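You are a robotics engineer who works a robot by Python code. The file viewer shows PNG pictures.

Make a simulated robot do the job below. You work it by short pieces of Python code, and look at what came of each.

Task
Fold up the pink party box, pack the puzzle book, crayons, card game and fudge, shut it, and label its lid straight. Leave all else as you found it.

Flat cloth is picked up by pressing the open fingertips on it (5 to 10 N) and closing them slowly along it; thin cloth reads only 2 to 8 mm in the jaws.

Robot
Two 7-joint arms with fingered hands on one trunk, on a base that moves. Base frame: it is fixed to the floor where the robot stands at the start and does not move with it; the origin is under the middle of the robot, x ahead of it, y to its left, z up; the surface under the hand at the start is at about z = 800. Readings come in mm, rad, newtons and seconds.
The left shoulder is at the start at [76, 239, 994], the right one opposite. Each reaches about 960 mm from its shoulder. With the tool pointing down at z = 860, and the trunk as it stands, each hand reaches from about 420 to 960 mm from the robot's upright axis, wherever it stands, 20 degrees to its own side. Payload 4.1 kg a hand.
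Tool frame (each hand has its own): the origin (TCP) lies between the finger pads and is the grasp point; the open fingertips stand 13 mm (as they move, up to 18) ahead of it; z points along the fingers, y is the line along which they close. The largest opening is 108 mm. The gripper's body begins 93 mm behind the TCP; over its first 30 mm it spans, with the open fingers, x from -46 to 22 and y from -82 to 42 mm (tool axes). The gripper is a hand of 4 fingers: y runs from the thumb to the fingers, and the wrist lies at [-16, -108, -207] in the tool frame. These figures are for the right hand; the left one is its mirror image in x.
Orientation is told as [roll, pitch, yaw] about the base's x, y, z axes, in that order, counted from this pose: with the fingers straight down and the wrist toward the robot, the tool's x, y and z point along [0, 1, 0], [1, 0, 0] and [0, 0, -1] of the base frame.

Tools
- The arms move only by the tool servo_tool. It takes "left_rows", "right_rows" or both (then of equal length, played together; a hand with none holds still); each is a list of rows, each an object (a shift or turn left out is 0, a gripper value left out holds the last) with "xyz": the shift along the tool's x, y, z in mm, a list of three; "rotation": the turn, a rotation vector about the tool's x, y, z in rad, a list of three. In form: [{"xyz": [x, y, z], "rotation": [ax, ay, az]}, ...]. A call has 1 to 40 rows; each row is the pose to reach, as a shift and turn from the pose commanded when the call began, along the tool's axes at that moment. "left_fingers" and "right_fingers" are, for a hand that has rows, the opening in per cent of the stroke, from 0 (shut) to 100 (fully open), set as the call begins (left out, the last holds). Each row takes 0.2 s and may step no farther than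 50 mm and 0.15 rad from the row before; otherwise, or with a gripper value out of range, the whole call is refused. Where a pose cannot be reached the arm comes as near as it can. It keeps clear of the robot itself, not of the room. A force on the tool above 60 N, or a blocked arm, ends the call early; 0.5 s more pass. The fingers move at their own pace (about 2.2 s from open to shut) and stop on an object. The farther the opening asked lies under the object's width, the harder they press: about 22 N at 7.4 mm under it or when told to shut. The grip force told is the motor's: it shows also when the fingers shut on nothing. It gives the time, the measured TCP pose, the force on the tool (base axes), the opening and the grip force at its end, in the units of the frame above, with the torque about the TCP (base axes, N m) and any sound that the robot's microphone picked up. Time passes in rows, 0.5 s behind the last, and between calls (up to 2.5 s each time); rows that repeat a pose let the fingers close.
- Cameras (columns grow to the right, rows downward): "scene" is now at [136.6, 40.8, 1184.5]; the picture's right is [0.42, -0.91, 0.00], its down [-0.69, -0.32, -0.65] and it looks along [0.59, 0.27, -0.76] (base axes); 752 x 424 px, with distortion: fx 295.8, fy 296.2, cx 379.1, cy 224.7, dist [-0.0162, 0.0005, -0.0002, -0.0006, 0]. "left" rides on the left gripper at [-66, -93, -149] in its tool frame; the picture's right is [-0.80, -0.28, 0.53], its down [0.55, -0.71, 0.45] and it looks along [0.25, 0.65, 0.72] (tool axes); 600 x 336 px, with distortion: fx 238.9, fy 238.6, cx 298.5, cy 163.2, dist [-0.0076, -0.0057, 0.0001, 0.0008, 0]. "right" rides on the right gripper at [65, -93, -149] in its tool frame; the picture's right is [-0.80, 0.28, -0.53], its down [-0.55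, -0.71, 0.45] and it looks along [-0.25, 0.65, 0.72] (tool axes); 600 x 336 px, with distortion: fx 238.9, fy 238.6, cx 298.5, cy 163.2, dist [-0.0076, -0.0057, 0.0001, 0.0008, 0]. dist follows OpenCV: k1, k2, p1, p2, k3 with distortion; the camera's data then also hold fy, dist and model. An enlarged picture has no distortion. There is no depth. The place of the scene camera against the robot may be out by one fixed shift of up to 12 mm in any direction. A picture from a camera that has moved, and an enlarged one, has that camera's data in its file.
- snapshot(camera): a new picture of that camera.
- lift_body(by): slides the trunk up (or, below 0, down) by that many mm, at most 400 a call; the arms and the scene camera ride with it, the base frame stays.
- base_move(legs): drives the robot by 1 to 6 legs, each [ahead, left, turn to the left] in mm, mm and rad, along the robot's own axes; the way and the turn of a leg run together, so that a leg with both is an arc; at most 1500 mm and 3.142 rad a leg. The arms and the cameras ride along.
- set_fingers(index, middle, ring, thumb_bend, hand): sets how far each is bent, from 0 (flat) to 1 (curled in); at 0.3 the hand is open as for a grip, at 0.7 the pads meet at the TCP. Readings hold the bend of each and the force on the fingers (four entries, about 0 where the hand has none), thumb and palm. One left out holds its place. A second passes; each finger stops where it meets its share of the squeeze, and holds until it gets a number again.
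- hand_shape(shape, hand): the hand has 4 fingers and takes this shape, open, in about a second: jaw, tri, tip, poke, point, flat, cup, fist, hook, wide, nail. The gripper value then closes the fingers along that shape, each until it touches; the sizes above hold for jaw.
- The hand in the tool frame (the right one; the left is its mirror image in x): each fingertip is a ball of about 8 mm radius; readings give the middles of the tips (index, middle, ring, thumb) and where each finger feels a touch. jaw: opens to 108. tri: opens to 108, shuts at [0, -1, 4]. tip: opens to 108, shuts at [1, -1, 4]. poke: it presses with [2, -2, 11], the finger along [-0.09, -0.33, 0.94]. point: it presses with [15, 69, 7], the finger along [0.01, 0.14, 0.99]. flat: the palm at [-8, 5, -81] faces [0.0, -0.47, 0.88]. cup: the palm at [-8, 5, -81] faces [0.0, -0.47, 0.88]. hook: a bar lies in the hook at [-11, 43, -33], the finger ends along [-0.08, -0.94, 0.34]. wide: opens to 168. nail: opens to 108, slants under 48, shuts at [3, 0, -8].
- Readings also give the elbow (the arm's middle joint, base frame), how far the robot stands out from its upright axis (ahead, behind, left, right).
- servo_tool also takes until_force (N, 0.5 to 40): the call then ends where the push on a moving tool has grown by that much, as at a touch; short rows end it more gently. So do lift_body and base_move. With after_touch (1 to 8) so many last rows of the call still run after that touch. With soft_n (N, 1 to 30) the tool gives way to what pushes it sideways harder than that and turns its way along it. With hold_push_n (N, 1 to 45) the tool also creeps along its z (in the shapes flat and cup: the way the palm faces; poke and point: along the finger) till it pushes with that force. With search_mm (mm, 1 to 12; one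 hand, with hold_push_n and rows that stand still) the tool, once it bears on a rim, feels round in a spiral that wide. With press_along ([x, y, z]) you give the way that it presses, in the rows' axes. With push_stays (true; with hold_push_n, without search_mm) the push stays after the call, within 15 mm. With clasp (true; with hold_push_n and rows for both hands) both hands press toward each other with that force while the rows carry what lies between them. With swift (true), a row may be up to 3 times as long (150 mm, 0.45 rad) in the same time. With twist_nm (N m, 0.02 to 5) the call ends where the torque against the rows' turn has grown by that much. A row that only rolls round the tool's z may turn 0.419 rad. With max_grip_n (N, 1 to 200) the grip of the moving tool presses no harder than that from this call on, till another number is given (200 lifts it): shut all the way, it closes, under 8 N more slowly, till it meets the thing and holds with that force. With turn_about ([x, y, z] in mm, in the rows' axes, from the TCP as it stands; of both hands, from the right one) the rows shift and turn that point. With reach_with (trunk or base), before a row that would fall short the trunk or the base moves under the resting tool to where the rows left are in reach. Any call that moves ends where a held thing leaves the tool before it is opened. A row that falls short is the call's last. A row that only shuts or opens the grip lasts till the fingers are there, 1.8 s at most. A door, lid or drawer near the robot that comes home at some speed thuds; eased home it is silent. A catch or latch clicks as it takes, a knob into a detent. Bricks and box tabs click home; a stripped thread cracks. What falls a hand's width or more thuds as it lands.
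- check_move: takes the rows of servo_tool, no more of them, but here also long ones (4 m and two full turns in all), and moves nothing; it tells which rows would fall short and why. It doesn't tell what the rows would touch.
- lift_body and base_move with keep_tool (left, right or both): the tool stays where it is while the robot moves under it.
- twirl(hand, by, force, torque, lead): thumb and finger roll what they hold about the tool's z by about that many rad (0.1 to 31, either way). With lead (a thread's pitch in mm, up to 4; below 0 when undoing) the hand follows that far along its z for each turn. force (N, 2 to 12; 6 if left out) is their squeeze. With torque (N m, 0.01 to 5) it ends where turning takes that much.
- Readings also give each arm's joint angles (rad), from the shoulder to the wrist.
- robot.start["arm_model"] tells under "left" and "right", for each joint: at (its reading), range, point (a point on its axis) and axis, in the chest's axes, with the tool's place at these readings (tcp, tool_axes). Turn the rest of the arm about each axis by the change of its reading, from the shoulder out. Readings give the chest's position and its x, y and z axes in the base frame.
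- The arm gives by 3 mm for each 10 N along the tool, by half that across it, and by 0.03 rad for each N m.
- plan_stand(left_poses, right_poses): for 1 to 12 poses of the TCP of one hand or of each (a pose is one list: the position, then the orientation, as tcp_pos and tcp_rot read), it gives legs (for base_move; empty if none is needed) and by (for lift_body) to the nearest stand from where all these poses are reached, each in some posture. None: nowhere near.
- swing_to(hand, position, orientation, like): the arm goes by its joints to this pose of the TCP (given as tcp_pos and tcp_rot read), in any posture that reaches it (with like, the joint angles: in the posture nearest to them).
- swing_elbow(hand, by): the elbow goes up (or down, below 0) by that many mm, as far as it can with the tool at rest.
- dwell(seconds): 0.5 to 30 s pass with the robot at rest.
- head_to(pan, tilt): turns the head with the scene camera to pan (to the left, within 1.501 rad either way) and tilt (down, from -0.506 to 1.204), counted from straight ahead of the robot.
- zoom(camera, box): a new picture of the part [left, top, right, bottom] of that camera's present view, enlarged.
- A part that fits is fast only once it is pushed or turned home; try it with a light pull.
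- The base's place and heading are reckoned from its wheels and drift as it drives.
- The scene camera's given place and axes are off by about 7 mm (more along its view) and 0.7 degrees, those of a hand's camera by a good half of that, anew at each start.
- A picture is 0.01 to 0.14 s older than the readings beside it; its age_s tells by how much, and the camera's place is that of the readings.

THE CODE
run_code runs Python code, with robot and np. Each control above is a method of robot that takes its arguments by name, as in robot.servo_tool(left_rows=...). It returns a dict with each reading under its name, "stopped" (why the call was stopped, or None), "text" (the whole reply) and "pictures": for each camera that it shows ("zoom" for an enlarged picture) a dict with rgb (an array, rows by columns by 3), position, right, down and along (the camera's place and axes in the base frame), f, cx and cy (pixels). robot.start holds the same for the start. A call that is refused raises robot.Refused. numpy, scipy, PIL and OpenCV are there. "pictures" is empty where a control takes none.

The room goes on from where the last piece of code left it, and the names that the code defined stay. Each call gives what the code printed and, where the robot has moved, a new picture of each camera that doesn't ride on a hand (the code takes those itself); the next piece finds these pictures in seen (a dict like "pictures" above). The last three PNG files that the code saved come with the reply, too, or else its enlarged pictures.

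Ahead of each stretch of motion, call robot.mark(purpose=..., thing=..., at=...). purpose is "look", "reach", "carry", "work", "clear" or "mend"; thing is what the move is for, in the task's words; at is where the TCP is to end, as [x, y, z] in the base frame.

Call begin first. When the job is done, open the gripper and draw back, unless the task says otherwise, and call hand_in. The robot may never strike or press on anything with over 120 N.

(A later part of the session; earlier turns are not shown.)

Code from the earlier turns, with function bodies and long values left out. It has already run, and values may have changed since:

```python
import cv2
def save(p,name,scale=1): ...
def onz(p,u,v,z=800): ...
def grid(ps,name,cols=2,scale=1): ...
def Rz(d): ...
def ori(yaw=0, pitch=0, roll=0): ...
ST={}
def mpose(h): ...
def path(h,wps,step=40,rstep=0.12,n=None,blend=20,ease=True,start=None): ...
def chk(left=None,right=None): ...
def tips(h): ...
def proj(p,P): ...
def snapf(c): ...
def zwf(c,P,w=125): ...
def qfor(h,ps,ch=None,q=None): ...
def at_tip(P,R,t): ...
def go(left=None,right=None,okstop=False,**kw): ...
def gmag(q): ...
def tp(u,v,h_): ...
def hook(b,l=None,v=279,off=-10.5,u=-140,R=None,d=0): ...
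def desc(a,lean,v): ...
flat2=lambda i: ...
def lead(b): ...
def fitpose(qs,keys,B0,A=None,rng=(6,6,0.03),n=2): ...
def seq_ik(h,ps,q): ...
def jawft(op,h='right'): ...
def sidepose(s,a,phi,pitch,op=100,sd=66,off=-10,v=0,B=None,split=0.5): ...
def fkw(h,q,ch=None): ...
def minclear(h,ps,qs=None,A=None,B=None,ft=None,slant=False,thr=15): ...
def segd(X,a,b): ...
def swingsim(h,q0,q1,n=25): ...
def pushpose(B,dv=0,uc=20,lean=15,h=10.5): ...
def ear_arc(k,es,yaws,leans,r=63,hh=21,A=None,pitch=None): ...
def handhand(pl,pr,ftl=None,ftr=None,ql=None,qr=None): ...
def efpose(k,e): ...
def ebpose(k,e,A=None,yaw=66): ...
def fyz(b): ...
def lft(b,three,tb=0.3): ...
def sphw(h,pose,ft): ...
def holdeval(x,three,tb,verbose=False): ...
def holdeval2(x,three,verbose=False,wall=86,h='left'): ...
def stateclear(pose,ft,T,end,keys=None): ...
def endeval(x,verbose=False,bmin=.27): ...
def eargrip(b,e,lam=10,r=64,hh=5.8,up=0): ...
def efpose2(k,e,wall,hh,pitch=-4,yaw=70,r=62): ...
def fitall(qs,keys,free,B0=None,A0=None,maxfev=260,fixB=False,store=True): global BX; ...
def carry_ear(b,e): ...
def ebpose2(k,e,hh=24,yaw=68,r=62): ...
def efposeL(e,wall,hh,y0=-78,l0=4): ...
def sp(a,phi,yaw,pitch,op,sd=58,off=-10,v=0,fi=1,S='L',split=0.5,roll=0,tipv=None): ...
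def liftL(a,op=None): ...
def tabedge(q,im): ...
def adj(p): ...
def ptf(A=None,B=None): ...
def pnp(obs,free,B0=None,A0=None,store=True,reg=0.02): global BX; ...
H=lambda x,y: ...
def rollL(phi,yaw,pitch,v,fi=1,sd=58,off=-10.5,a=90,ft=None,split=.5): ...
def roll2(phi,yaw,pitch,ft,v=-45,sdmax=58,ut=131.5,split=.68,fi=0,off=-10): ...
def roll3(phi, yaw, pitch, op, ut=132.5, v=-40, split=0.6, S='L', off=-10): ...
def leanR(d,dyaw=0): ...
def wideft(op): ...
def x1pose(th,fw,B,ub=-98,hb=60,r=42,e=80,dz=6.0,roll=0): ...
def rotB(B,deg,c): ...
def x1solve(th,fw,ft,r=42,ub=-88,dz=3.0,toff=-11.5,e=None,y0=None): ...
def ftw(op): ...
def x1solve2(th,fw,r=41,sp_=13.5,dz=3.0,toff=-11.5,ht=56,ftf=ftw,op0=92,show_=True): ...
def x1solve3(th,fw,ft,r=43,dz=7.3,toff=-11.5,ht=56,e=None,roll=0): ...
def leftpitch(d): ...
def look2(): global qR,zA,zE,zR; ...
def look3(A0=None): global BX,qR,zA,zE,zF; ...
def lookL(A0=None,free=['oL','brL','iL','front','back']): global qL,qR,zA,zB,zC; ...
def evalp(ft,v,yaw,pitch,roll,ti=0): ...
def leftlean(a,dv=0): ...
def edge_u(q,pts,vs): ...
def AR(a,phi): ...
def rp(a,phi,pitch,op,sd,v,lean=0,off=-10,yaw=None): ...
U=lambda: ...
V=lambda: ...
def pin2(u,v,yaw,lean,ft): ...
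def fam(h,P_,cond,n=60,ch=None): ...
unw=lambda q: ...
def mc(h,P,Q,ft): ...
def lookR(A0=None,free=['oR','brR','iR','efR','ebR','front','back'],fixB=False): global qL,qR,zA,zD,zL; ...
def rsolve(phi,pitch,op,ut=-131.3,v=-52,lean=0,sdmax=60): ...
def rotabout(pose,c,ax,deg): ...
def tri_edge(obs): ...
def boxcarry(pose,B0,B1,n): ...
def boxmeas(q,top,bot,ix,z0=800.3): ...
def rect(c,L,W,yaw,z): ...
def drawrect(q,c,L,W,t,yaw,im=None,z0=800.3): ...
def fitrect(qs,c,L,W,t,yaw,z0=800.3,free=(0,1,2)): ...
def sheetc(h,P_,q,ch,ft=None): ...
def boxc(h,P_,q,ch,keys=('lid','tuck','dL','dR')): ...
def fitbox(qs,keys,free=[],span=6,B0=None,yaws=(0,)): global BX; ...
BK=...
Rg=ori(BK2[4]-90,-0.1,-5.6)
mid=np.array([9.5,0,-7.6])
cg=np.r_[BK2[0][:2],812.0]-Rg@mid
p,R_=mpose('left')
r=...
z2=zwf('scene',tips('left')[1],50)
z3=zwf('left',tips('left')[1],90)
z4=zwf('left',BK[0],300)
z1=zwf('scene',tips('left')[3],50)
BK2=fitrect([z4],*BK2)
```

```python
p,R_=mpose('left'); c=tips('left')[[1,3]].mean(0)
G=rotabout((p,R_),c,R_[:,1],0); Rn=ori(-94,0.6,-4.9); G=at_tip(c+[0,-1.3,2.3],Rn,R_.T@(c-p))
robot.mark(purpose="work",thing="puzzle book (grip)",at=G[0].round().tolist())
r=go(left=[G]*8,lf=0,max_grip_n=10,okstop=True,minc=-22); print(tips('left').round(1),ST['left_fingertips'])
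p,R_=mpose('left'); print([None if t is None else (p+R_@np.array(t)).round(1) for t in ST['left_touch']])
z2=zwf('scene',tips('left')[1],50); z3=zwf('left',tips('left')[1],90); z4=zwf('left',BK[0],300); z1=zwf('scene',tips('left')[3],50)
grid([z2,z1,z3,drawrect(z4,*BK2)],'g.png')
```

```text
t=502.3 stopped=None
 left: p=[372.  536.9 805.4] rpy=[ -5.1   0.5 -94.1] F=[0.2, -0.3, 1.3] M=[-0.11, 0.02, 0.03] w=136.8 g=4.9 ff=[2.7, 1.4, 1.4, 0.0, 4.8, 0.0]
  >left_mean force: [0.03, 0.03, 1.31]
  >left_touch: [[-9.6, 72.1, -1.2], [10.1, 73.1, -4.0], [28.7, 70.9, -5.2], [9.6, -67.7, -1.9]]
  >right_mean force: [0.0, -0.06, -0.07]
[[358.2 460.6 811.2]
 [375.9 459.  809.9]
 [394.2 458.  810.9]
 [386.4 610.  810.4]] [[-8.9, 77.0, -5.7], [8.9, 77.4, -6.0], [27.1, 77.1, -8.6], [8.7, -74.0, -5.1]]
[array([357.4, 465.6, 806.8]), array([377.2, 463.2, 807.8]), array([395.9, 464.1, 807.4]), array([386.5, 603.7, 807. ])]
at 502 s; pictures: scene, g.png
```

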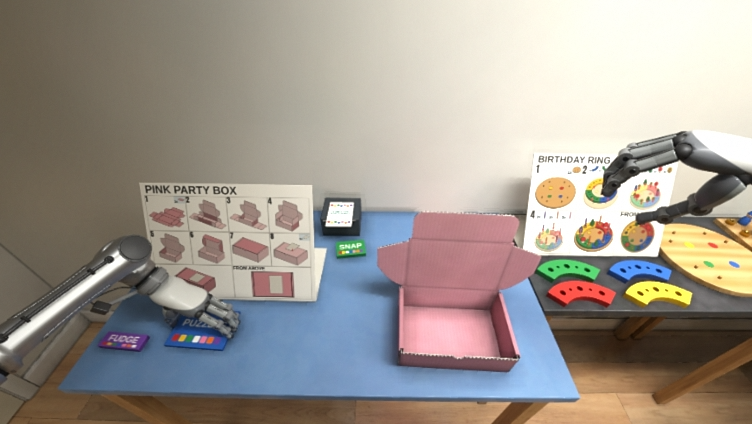

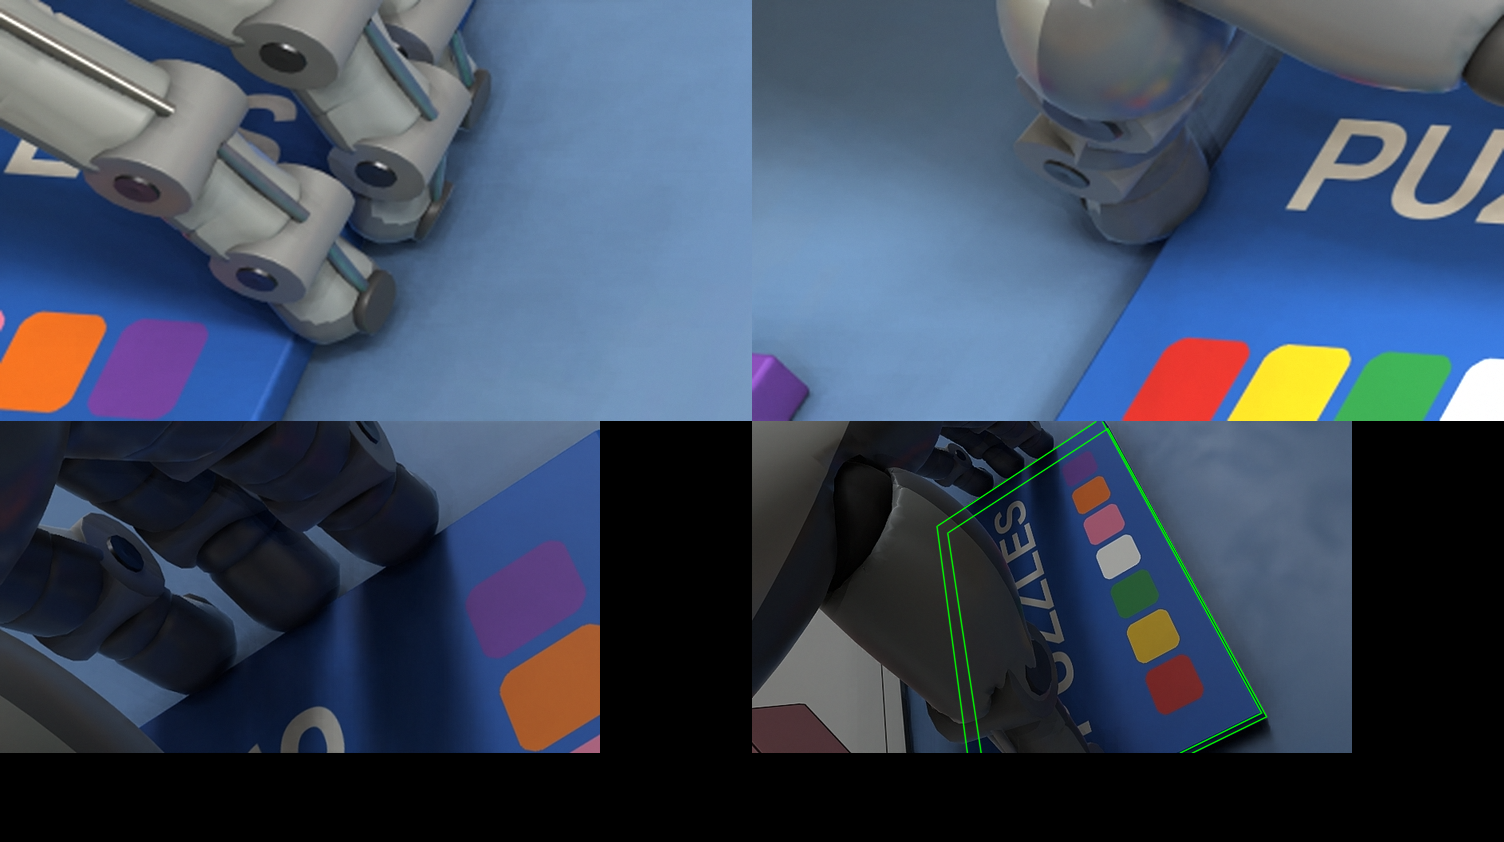

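```python
p,R_=mpose('left')
r=go(left=[(p+[0,0,-z],R_) for z in(1.5,3,4.5,6,7,8)],lf=0,max_grip_n=5,until_force=16,okstop=True,minc=-22); print(tips('left').round(1),ST['left_fingertips'])
p,R_=mpose('left'); print([None if t is None else (p+R_@np.array(t)).round(1) for t in ST['left_touch']])
z2=zwf('scene',tips('left')[1],50); z3=zwf('left',tips('left')[1],90); z4=zwf('left',BK[0],300); z1=zwf('scene',tips('left')[3],50)
grid([z2,z1,z3,drawrect(z4,*BK2)],'g.png')
```

```text
t=504.0 stopped=None
 left: p=[371.8 536.  803.2] rpy=[ -4.8   0.4 -93.9] F=[-0.4, 2.9, 12.7] M=[-0.42, -0.05, 0.02] w=137.1 g=5.1 ff=[3.0, 7.9, 1.3, 0.0, 7.1, 0.0]
  >left_touch: [[-8.9, 70.9, -3.8], [13.1, 79.5, 0.4], [26.8, 71.4, -7.0], [8.7, -68.8, -5.0]]
[[358.4 459.8 809.1]
 [376.4 457.4 808.4]
 [394.  457.2 809.7]
 [386.8 610.4 808.1]] [[-8.7, 76.9, -5.7], [9.4, 78.1, -6.5], [26.8, 77.1, -9.3], [9.5, -75.3, -5.2]]
[array([358.4, 465.8, 807.2]), array([379.4, 455.8, 801.2]), array([394.2, 462.9, 807.5]), array([385.6, 604. , 807.9])]
at 504 s; pictures: scene, g.png
```

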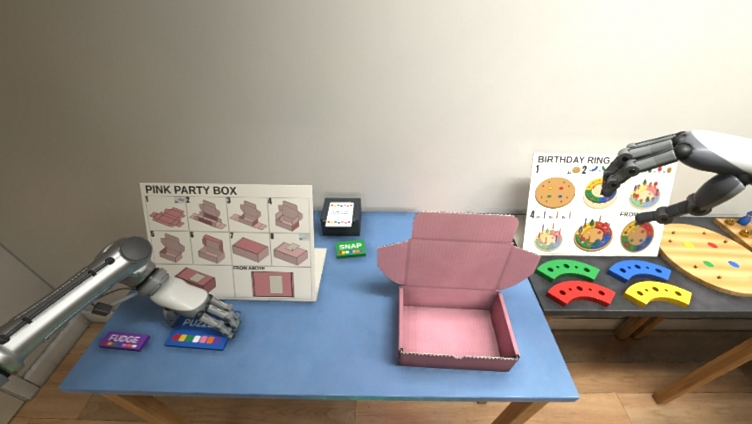

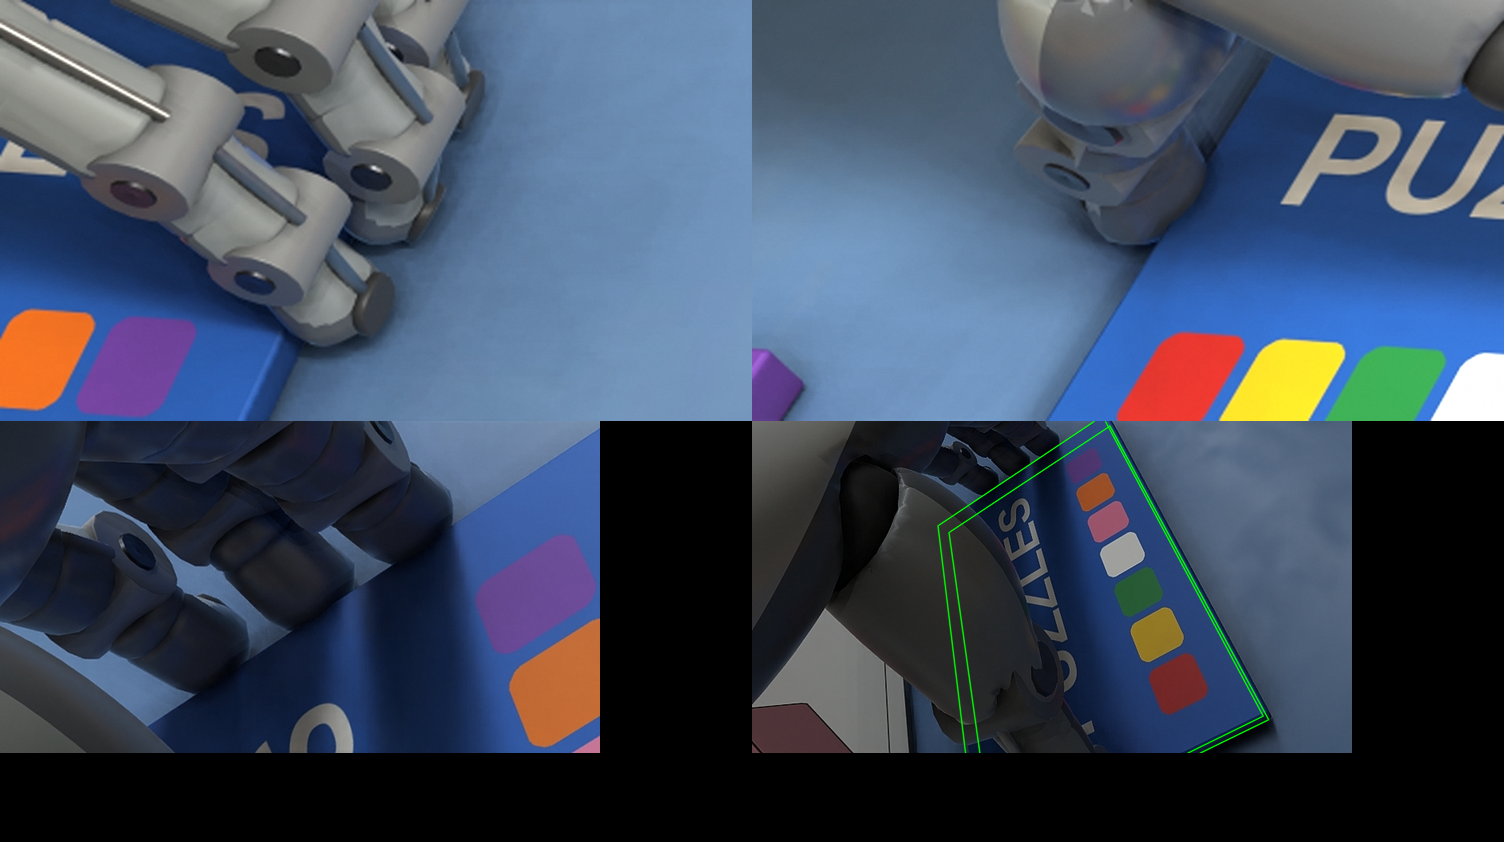

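```python
p,R_=mpose('left')
robot.mark(purpose="carry",thing="puzzle book",at=[352,-54,808])
r=go(left=[(p+[0,0,z],R_) for z in(0,0.5,1.5,3,5,7.5,10,12)],lf=0,max_grip_n=9,okstop=True,minc=-22); print(tips('left').round(1),ST['left_fingertips'])
p,R_=mpose('left'); print([None if t is None else (p+R_@np.array(t)).round(1) for t in ST['left_touch']])
z2=zwf('scene',tips('left')[1],50); z3=zwf('left',tips('left')[1],90); z4=zwf('left',BK[0],300); z1=zwf('scene',BK[0],140)
grid([z2,z1,z3,drawrect(z4,*BK2)],'g.png')
```

```text
t=506.1 stopped=None
 left: p=[373.1 535.2 811.7] rpy=[ -5.    0.7 -94. ] F=[0.2, 1.3, 2.4] M=[-0.29, 0.02, 0.0] w=135.4 g=8.6 ff=[1.8, 3.0, 0.0, 0.1, 4.0, 0.0]
  >left_touch: [[-6.5, 73.0, 2.8], [7.3, 77.5, 2.1], -, [8.3, -61.1, -1.0]]
[[360.  464.3 814.1]
 [377.9 458.1 815.3]
 [394.5 457.2 817.3]
 [385.8 602.7 813.9]] [[-8.3, 71.6, -2.5], [9.8, 76.5, -5.4], [26.1, 76.2, -8.8], [7.8, -68.2, -2.1]]
[array([361.3, 462.9, 808.6]), array([374.7, 457.4, 808. ]), None, array([385.7, 595.6, 812.7])]
at 506 s; pictures: scene, g.png
```

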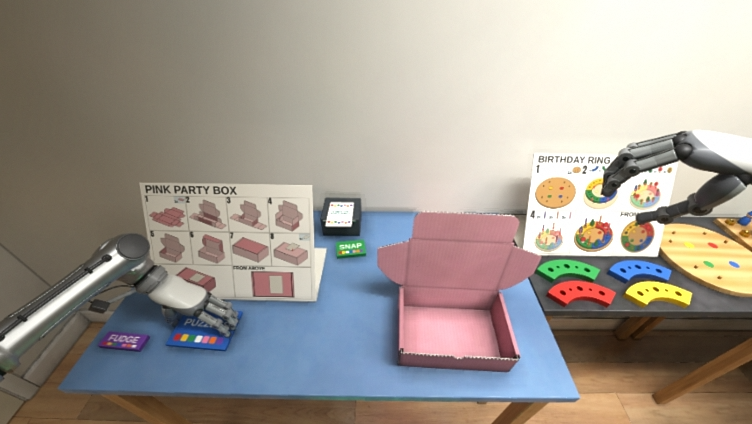

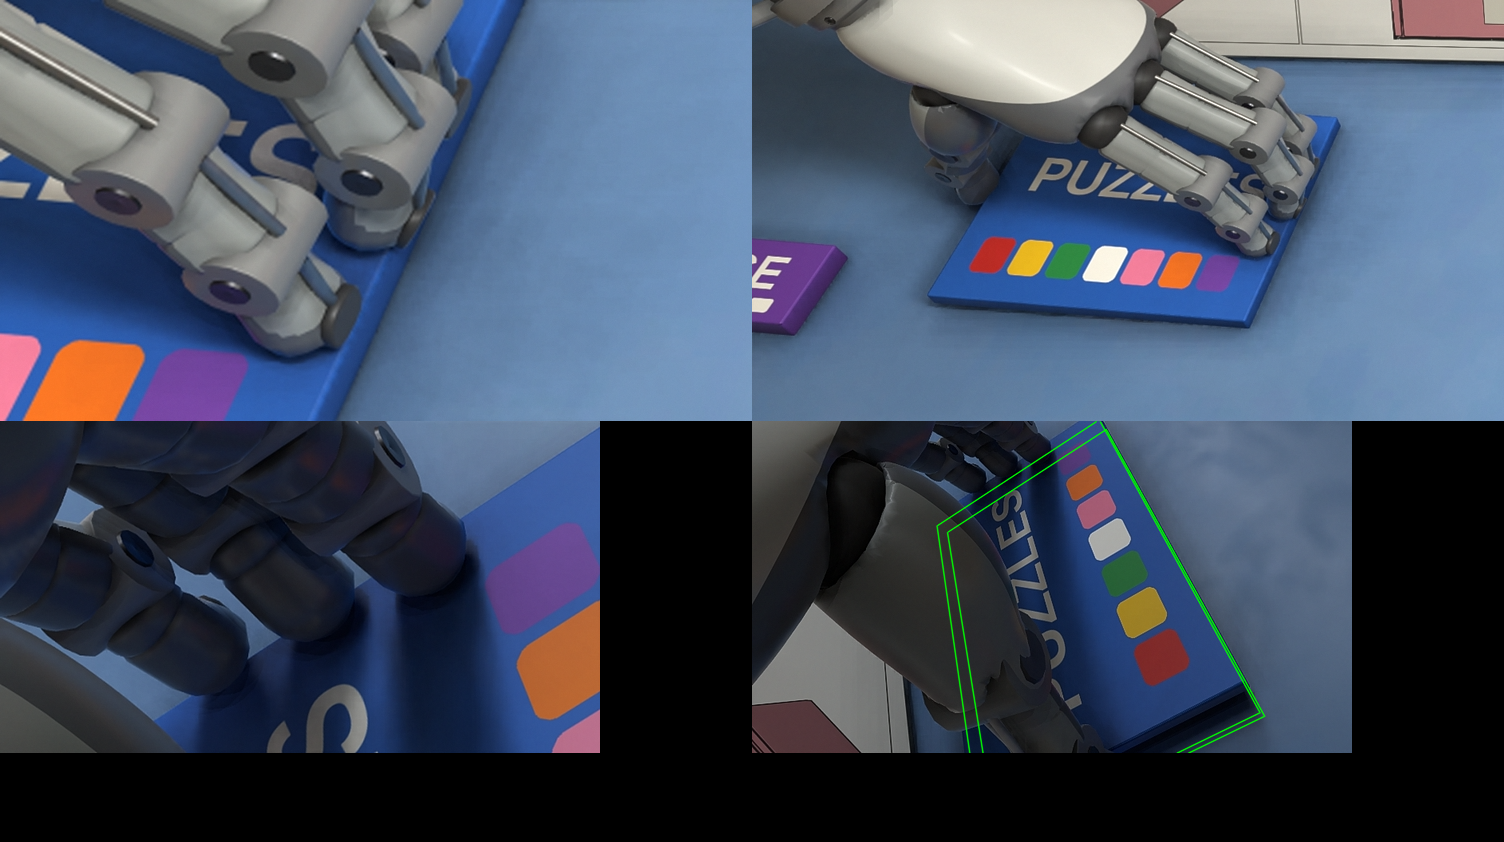

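```python
z1=zwf('scene',BK[0],150); z4=zwf('left',BK[0],330); z5=zwf('scene',[240,400,800],260)
save(z5,'t.png'); grid([z1,z4],'g.png')
for y in(520,420,330):
    P=path('left',[(np.array([226,y,800.]),ori(-99,0.5,-3))],n=8); o=qfor('left',P); print(y,o[-1][0].round(2),round(o[-1][3],2),o[-1][2].round()); chk(left=P)
```

```text
520 [-0.07  1.2  -0.3   1.99  1.72 -1.29 -1.36] 0.49 [ -48.  701. 1112.]
every row is in reach
left fingertips at the last pose, as now bent (base frame): [[206.0, 452.0, 800.0], [223.0, 444.0, 801.0], [240.0, 441.0, 804.0], [243.0, 587.0, 800.0]]
420 [ 0.01  1.09 -0.43  2.17  1.53 -1.25 -1.09] 0.31 [ -28.  680. 1074.]
every row is in reach
left fingertips at the last pose, as now bent (base frame): [[206.0, 352.0, 800.0], [223.0, 344.0, 801.0], [240.0, 341.0, 804.0], [243.0, 487.0, 800.0]]
330 [ 0.11  0.95 -0.58  2.26  1.33 -1.26 -0.85] 0.22 [   2.  646. 1029.]
every row is in reach
left fingertips at the last pose, as now bent (base frame): [[206.0, 262.0, 800.0], [223.0, 254.0, 801.0], [240.0, 251.0, 804.0], [243.0, 397.0, 800.0]]
at 506 s; pictures: scene, t.png, g.png
```

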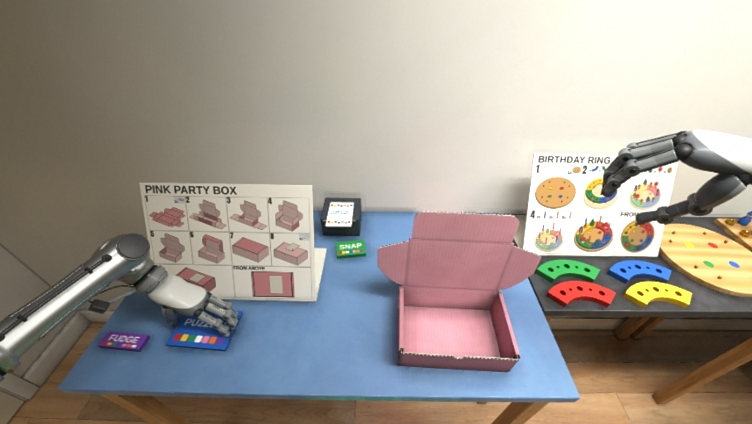

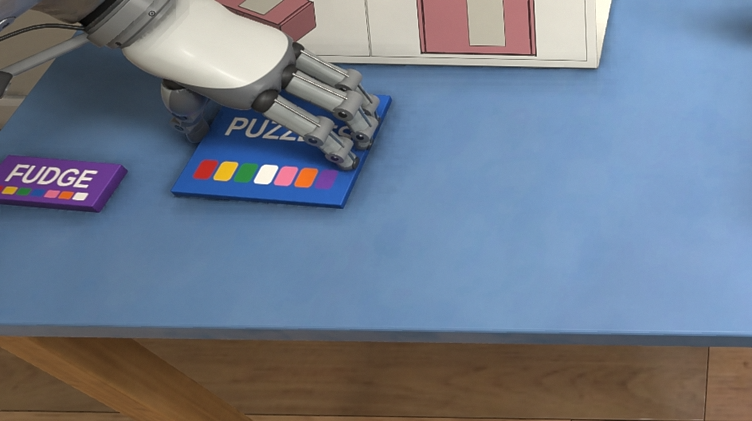

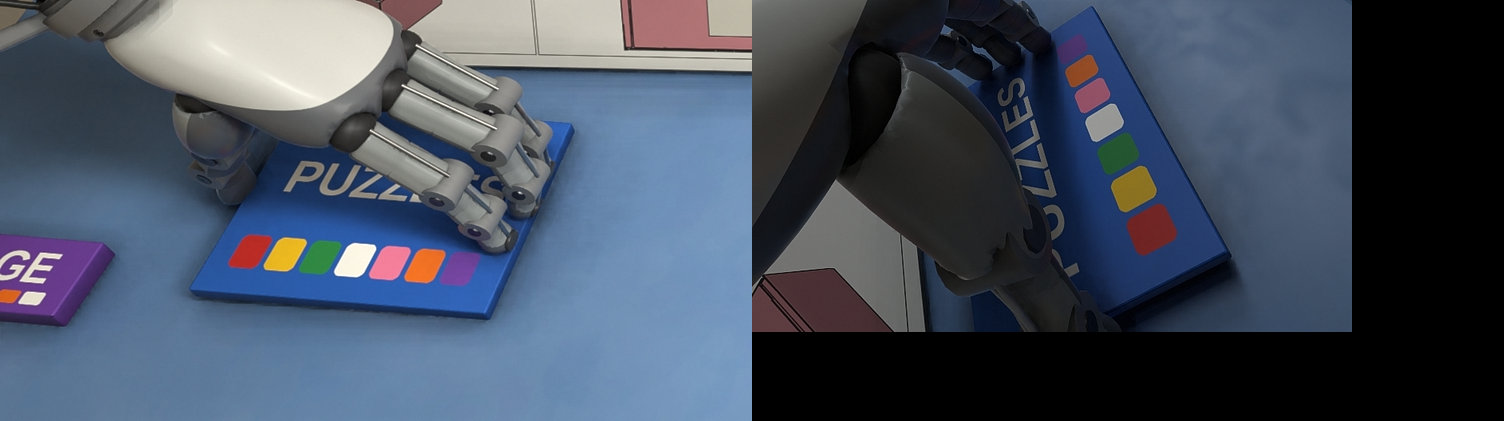

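```python
yb=-4.3; cB=np.array([381,525.5]); Rg=ori(yb-90,0.3,-4.5)
def wgrip(cB,yb,off,z,Rg,zt=-7): return at_tip(np.r_[cB+Rz(yb)[:2,0]*off,z],Rg,np.array([9.5,0,zt]))
G=wgrip(cB,yb,-25,819,Rg,-11); p,R_=mpose('left'); print(p,G[0])
robot.mark(purpose="mend",thing="puzzle book (grip to slide it to the table's edge)",at=(G[0]-[0,0,4]).round().tolist())
r=go(left=[(p,R_),(p,R_),(p+[-3,-3,0],Rg),(p+(G[0]-p)*[.4,1,0],Rg),(p+(G[0]-p)*[.75,1,.4],Rg),G,G],lf=91,max_grip_n=200,okstop=True,minc=-22); print(tips('left').round(1),ST['left_fingertips'])
z4=zwf('left',np.r_[cB,808],330); BK=fitrect([z4],np.r_[cB,808],139.5,99.5,8,yb); z1=zwf('scene',BK[0],150)
grid([z1,drawrect(z4,*BK)],'g.png'); print((tips('left')[:,:2]-BK[0][:2])@Rz(BK[4])[:2,:2])
```

```text
[373.1 535.2 811.7] [345.77 528.2  808.78]
t=508.9 stopped=None
 left: p=[344.4 528.5 806.6] rpy=[ -4.5   0.6 -94.1] F=[-0.9, 0.0, -0.3] M=[0.01, 0.04, 0.05] w=152.1 g=0.0 ff=[0.0, 0.0, 0.0, 0.0, 0.0, 0.0]
[[330.2 446.2 818.4]
 [348.6 442.6 816.7]
 [366.9 441.4 818.7]
 [362.6 611.8 818.7]] [[-9.3, 83.0, -11.9], [9.4, 85.3, -11.7], [27.6, 85.2, -15.1], [11.3, -84.5, -12.2]]
rect [380.1 525.3  -3.4 139.5  99.5   8. ]
[[-45.14 -81.99]
 [-26.54 -84.48]
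 [ -8.13 -84.62]
 [-22.65  85.27]]
at 509 s; pictures: scene, g.png
```

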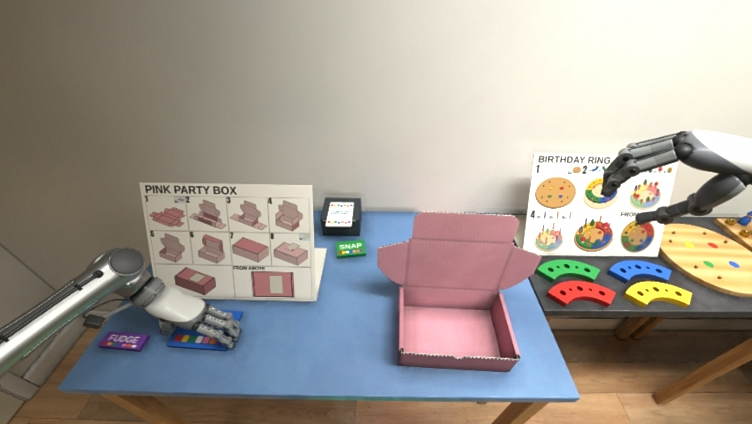

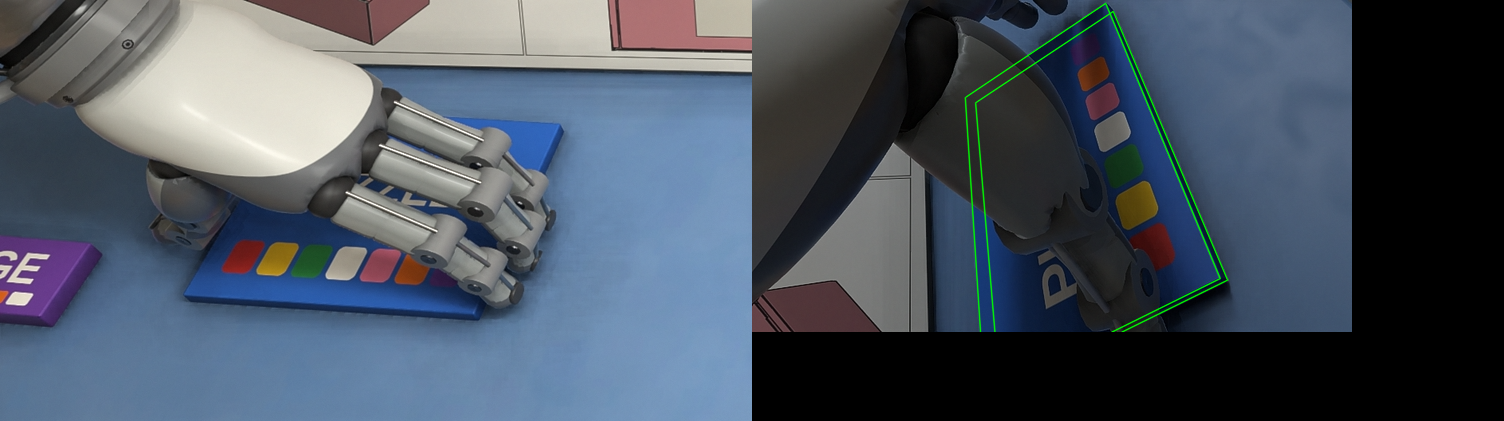

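```python
def tabedge(q,ys,x0=None,z=799.6,w=12):
    gx,gy=gmag(q); H,W_=gx.shape[:2]; out=[]
    for y in ys:
        xs=(230.5+0.0155*y if x0 is None else x0)+np.arange(-w,w,.25); sc=[]
        for x in xs:
            uv=proj(q,np.array([[x+0.0155*d,y+d,z] for d in np.linspace(-15,15,12)]))
            if not((uv[:,0]>1)&(uv[:,0]<W_-2)&(uv[:,1]>1)&(uv[:,1]<H-2)).all(): sc.append(0); continue
            d=uv[-1]-uv[0]; d/=np.linalg.norm(d); m=uv.astype(np.float32)[None]
            g=cv2.remap(gx,m[...,0],m[...,1],cv2.INTER_LINEAR)[0]*(-d[1])+cv2.remap(gy,m[...,0],m[...,1],cv2.INTER_LINEAR)[0]*d[0]; sc.append(np.linalg.norm(g,axis=1).mean())
        out.append((y,round(float(xs[int(np.argmax(sc))]),1),round(float(max(sc)))))
    return out
qL=snapf('left'); z6=zwf('left',[238,430,800],200); print(tabedge(qL,[250,330,400,470,540])); print(tabedge(z6,[360,400,440,480]))
im=qL['rgb'].copy(); uv=proj(qL,np.array([[230.5+0.0155*y,y,799.6] for y in range(0,700,25)])); [cv2.circle(im,tuple(k.astype(int)),1,(0,255,0),-1) for k in uv]
grid([im,z6],'g.png',scale=1.3)
p,R_=mpose('left'); G=(p+[0.5,-0.3,-1.0],R_)
robot.mark(purpose="work",thing="puzzle book (grip)",at=G[0].round().tolist())
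r=go(left=[G]*7,lf=0,max_grip_n=5,okstop=True,minc=-22); print(tips('left').round(1),ST['left_fingertips'])
p,R_=mpose('left'); print([None if t is None else (p+R_@np.array(t)).round(1) for t in ST['left_touch']])
```

```text
[(250, 235.9, 174), (330, 235.6, 162), (400, 236.4, 216), (470, 237.5, 149), (540, 238.6, 132)]
[(360, 236.6, 174), (400, 236.9, 212), (440, 237.6, 197), (480, 237.9, 122)]
t=510.6 stopped=None
 left: p=[344.8 528.7 806.6] rpy=[ -4.5   0.6 -94.1] F=[-0.3, -1.0, 3.7] M=[-0.11, -0.06, 0.0] w=138.9 g=4.7 ff=[1.7, 3.1, 0.9, 0.1, 3.0, 0.0]
  >left_mean force: [0.14, -0.36, 1.94]
  >left_touch: [[-8.8, 68.0, -2.1], [13.6, 74.1, 1.3], [27.1, 67.6, -3.6], [10.2, -72.6, -0.1]]
  >right_mean force: [0.18, 0.04, 0.11]
[[330.8 456.4 810.7]
 [349.4 453.9 808. ]
 [366.8 452.6 809.8]
 [359.3 604.4 811.3]] [[-9.2, 73.1, -4.1], [9.7, 74.3, -2.9], [27.0, 74.3, -6.1], [8.7, -76.6, -4.6]]
[array([331.4, 461.5, 808.7]), array([353. , 453.9, 803.5]), array([367.2, 459.3, 807.4]), array([360.1, 600.4, 806.6])]
at 511 s; pictures: scene, g.png
```

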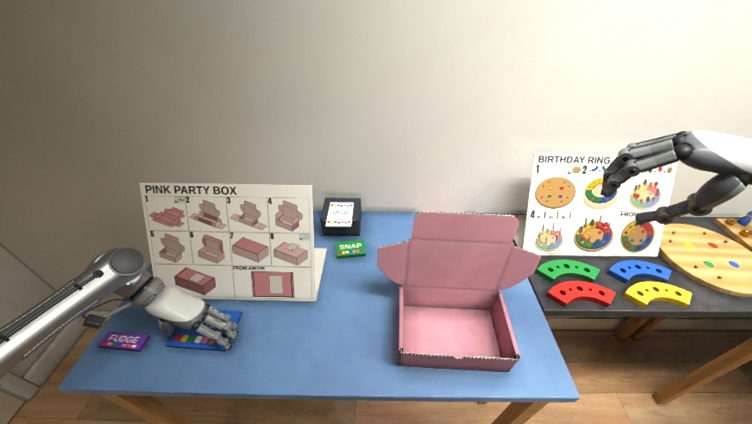

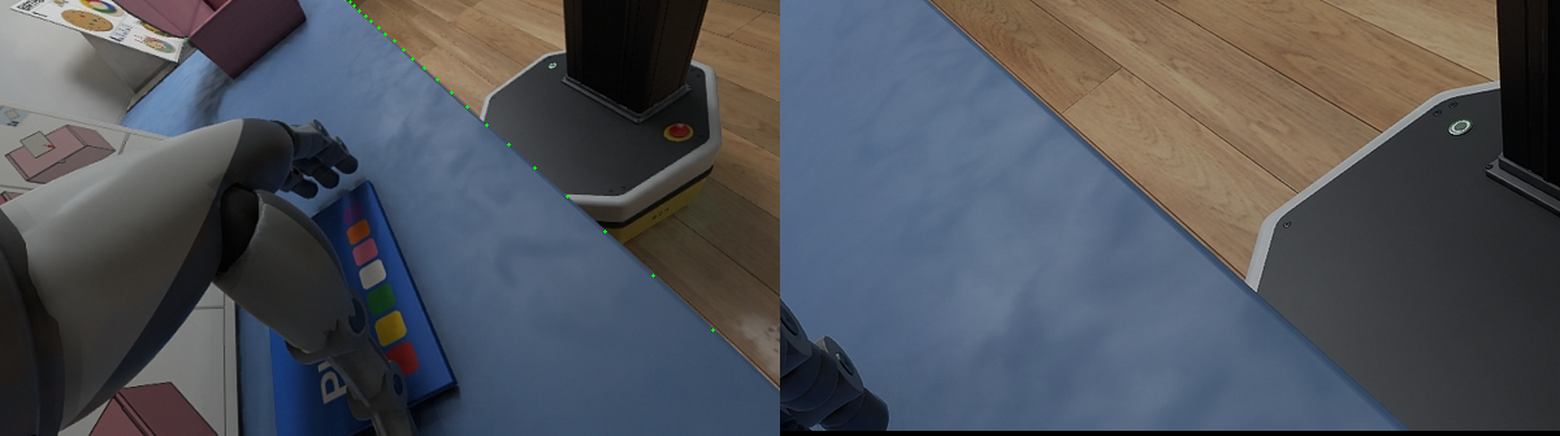

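```python
z4=zwf('left',np.r_[380,528,808],330); BK=fitrect([z4],np.r_[380.3,528,808],139.5,99.5,8,-3.6); print((tips('left')[:,:2]-BK[0][:2])@Rz(BK[4])[:2,:2])
p,R_=mpose('left'); c=tips('left')[[1,3]].mean(0)
G0=at_tip(c+[0,0,0.5],ori(-94.1,-0.2,-4.9),R_.T@(c-p))
yT=445; B0_=[BK[0][0],BK[0][1],np.radians(BK[4])]; B1_=[237.6+11.5,yT,np.radians(-6.4)]
C=[G0]+[x[0] for x in boxcarry(G0,B0_,B1_,13)]
t=chk(left=C)
if 'every row' in t:
    robot.mark(purpose="carry",thing="puzzle book (slide to the table's edge)",at=C[-1][0].round().tolist())
    r=go(left=C,lf=82,max_grip_n=6,okstop=True,minc=-22); print(tips('left').round(1),ST['left_fingertips'])
    p,R_=mpose('left'); print([None if t is None else (p+R_@np.array(t)).round(1) for t in ST['left_touch']])
    cB=np.r_[B1_[:2],808]; z4=zwf('left',cB,330); z1=zwf('scene',cB,150); BK=fitrect([z4],cB,139.5,99.5,8,-6.4); print((tips('left')[:,:2]-BK[0][:2])@Rz(BK[4])[:2,:2]); qL=snapf('left'); print(tabedge(qL,[250,300,350,550]))
    grid([z1,drawrect(z4,*BK),qL,z4],'g.png')
```

```text
rect [380.1 527.3  -3.8 139.5  99.5   8. ]
[[-44.48 -74.05]
 [-25.74 -75.31]
 [ -8.24 -75.4 ]
 [-25.92  75.57]]
every row is in reach
left fingertips at the last pose, as now bent (base frame): [[197.0, 377.0, 811.0], [215.0, 374.0, 809.0], [232.0, 372.0, 810.0], [232.0, 525.0, 810.0]]
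t=513.6 stopped=stopped in row 13 (left hand): the held thing left the tool; the commanded pose is now the measured one
 left: p=[228.6 460.3 808.8] rpy=[ -5.   -0.1 -96.6] F=[-0.2, 0.3, 0.9] M=[0.0, 0.01, -0.02] w=137.0 g=0.1 ff=[0.1, 0.6, 0.1, 0.1, 0.7, 0.1]
  >left_touch: [-, [9.9, 71.5, -0.2], -, [9.5, -70.5, -1.9]]
[[211.2 385.9 813.7]
 [229.4 382.4 812.9]
 [248.9 380.6 815.5]
 [246.1 534.8 813.2]] [[-9.1, 75.9, -4.0], [9.4, 77.3, -4.8], [28.6, 76.9, -9.1], [8.4, -76.0, -5.3]]
[None, array([230.2, 388.1, 808.3]), None, array([246.3, 529.2, 809.7])]
rect [254.1 452.4 -11.4 139.5  99.5   8. ]
[[-28.84 -73.63]
 [-10.29 -73.47]
 [  9.11 -71.43]
 [-24.1   79.21]]
[(250, 237.1, 207), (300, 226.2, 65), (350, 247.7, 134), (550, 227.0, 0)]
at 514 s; pictures: scene, g.png
```

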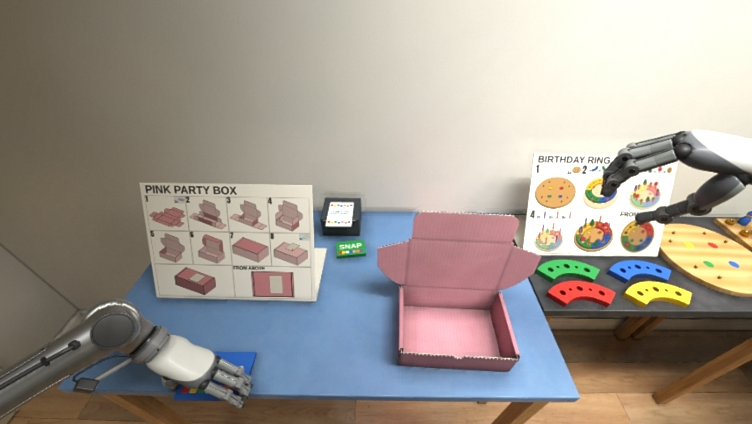

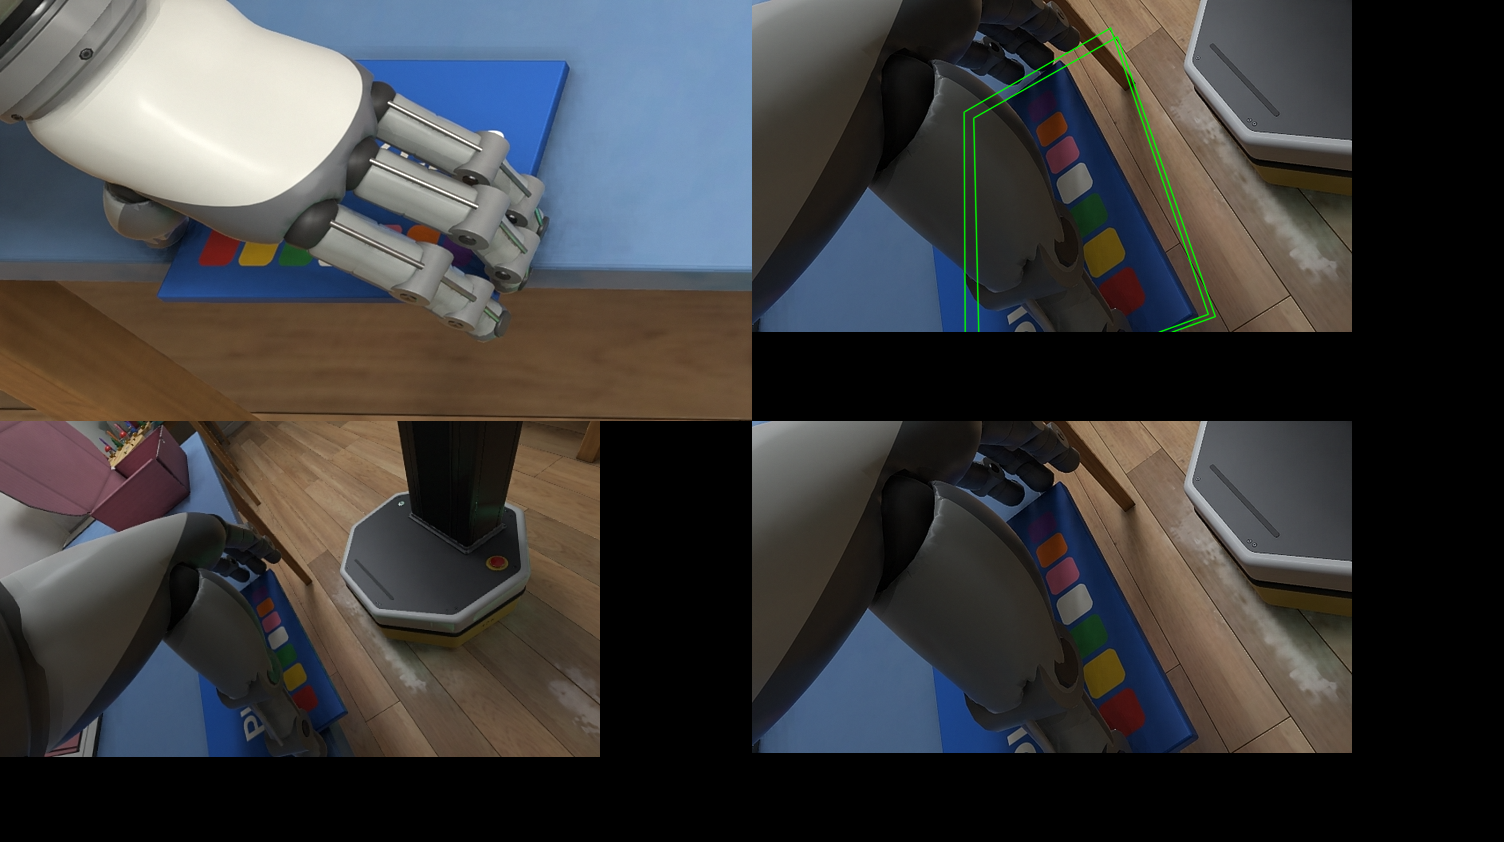

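```python
cs=[onz(z4,x,y,807.6) for x,y in((1060-752,60),(1196-752,316))]; print(np.round(cs,1))
cs2=[onz(z1,x,y,807.6) for x,y in((158,297),(567,62))]; print(np.round(cs2,1),[onz(z1,x,y,799.6).round(1) for x,y in((60,262),(700,270))])
a=np.array(cs[1])-np.array(cs[0]); yb=np.degrees(np.arctan2(a[1],a[0]))-90; c0=(np.array(cs[0])+cs[1])/2+Rz(yb)@[49.75,0,0]
BK=fitrect([z4],c0,139.5,99.5,8,yb); print((tips('left')[:,:2]-BK[0][:2])@Rz(BK[4])[:2,:2]); save(drawrect(z4,*BK),'t.png',1.5)
```

```text
[[223.8 389.1 807.6]
 [223.  529.1 807.6]]
[[225.  527.  807.6]
 [323.7 387.6 807.6]] [array([241. , 580.5, 799.6]), array([237.6, 306.9, 799.6])]
rect [273.2 458.3  -0.4 139.5  99.5   8. ]
[[-61.5  -72.81]
 [-43.26 -76.22]
 [-23.83 -77.94]
 [-27.54  76.28]]
at 514 s; pictures: t.png
```

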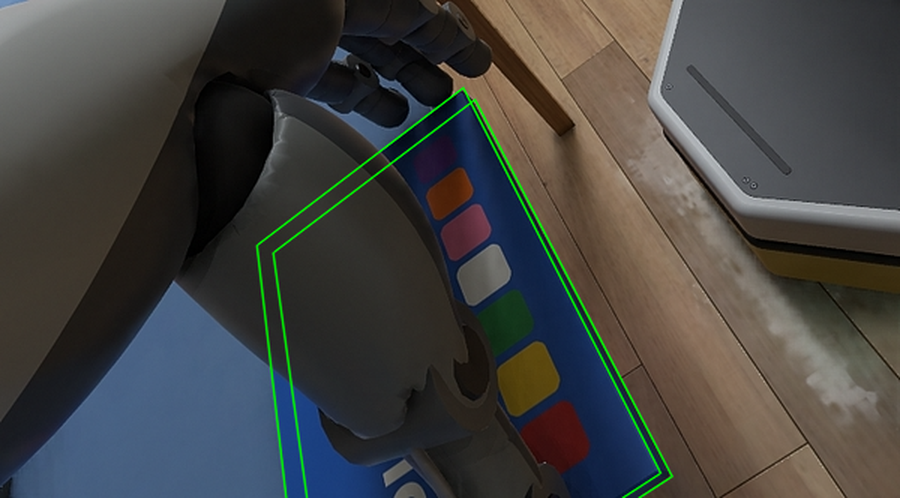

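```python
Rg=ori(BK[4]-90,-0.1,-5.4); G=wgrip(BK[0][:2],BK[4],-25.5,808.7,Rg,-4.8); G=(G[0]+[0,0.3,0],G[1]); p,R_=mpose('left'); print(p,G[0])
P=path('left',[(np.r_[(p[:2]+G[0][:2])/2,p[2]+1.5],ori(-92.5,-0.1,-5.2)),(np.r_[G[0][:2],p[2]+1],Rg),G],n=6,blend=3)
robot.mark(purpose="mend",thing="puzzle book (grip anew)",at=G[0].round().tolist())
r=go(left=P,okstop=True,minc=-22,quiet=True); print(tips('left').round(1),ST['left_finger forces'])
dz=808.5-tips('left')[1][2]; p,R_=mpose('left')
r=go(left=[(p+[0,0,min(0,dz+0.8)],R_)]*4,lf=79.5,max_grip_n=7,okstop=True,minc=-22); print(tips('left').round(1))
p,R_=mpose('left'); print([None if t is None else (p+R_@np.array(t)).round(1) for t in ST['left_touch']])
z4=zwf('left',BK[0],330); BK=fitrect([z4],*BK); print((tips('left')[:,:2]-BK[0][:2])@Rz(BK[4])[:2,:2]); save(drawrect(z4,*BK),'t.png',1.3)
```

```text
[228.6 460.3 808.8] [237.76 458.86 804.82]
[[229.  381.9 811. ]
 [247.8 380.2 810.1]
 [267.  381.9 811.4]
 [248.2 535.  809.5]] [0.6, 1.0, 0.1, 0.0, 2.1, 0.0]
t=516.8 stopped=None
 left: p=[238.5 458.7 805.3] rpy=[ -5.4  -0.1 -90.5] F=[-0.5, 0.0, 3.5] M=[-0.06, -0.01, -0.01] w=137.9 g=7.1 ff=[3.1, 2.0, 1.4, 0.0, 6.4, 0.1]
  >left_mean force: [0.14, -0.23, 4.58]
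  >left_touch: [[-9.1, 70.6, -2.1], [10.5, 71.3, -3.1], [27.6, 70.8, -5.6], [8.9, -68.6, -3.8]]
  >right_mean force: [-0.07, -0.41, 0.13]
[[229.  383.2 811.4]
 [248.6 381.9 810.3]
 [266.1 382.4 810.4]
 [249.2 534.1 809.6]]
[array([229. , 388.2, 808.4]), array([248.6, 387.3, 807.5]), array([265.9, 387.7, 808.4]), array([248.3, 527.2, 808.1])]
rect [272.7 456.3  -0.2 139.5  99.5   8. ]
[[-43.49 -73.26]
 [-23.92 -74.49]
 [ -6.42 -74.  ]
 [-23.8   77.71]]
at 517 s; pictures: scene, t.png
```

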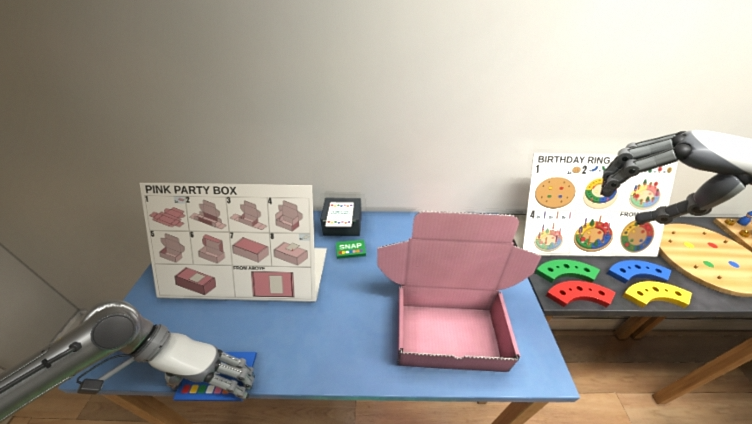

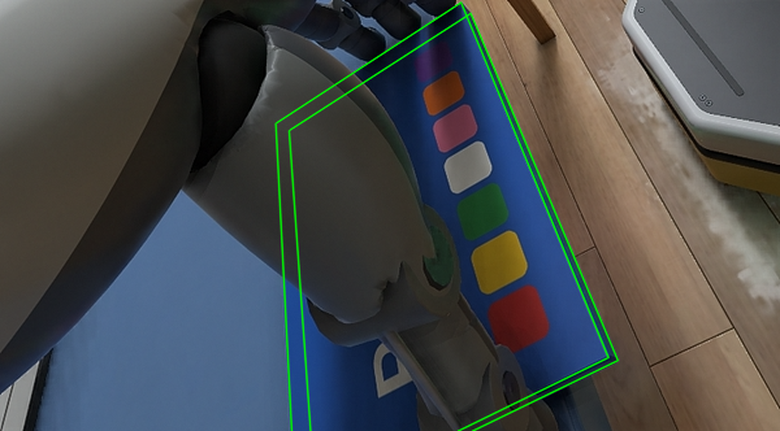

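```python
p,R_=mpose('left'); G0=(p+[0,0,0.9],R_)
B0_=[BK[0][0],BK[0][1]+1.0,np.radians(BK[4])]; B1_=[237.7+11.0,455,np.radians(-6.6)]
C=[G0,G0]+[x[0] for x in boxcarry(G0,B0_,B1_,7)]
robot.mark(purpose="carry",thing="puzzle book (slide to the table's edge)",at=C[-1][0].round().tolist())
r=go(left=C,lf=82,max_grip_n=5,okstop=True,minc=-22); print(tips('left').round(1))
p,R_=mpose('left'); print([None if t is None else (p+R_@np.array(t)).round(1) for t in ST['left_touch']])
cB=np.r_[B1_[:2],808]; z4=zwf('left',cB,330); z1=zwf('scene',cB,150); BK=fitrect([z4],cB+[2,0,0],139.5,99.5,8,-5.5); print((tips('left')[:,:2]-BK[0][:2])@Rz(BK[4])[:2,:2]); BS=fitrect([z1],*BK)
grid([drawrect(z1,*BS),drawrect(z4,*BK),z1,z4],'g.png')
```

```text
t=520.0 stopped=None
 left: p=[213.6 460.7 803.4] rpy=[ -5.4  -0.1 -97. ] F=[0.0, 1.2, -0.7] M=[0.0, -0.01, 0.0] w=136.8 g=0.2 ff=[0.8, 1.9, 0.1, 0.0, 3.2, 0.0]
  >left_touch: [[-9.1, 71.3, -2.1], [9.4, 70.8, -3.9], -, [9.2, -68.3, -4.3]]
[[196.3 385.3 810.2]
 [213.4 382.9 809. ]
 [232.5 380.8 810. ]
 [232.8 534.5 807.1]]
[array([196.1, 391. , 806.4]), array([214.6, 389.2, 806.5]), None, array([231.4, 527.3, 806.7])]
rect [249.  455.   -6.3 139.5  99.5   8. ]
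[[-44.81 -75.11]
 [-27.55 -75.64]
 [ -8.37 -75.58]
 [-24.74  77.24]]
rect [251.7 456.3  -6.  139.5  99.5   8. ]
at 520 s; pictures: scene, g.png
```

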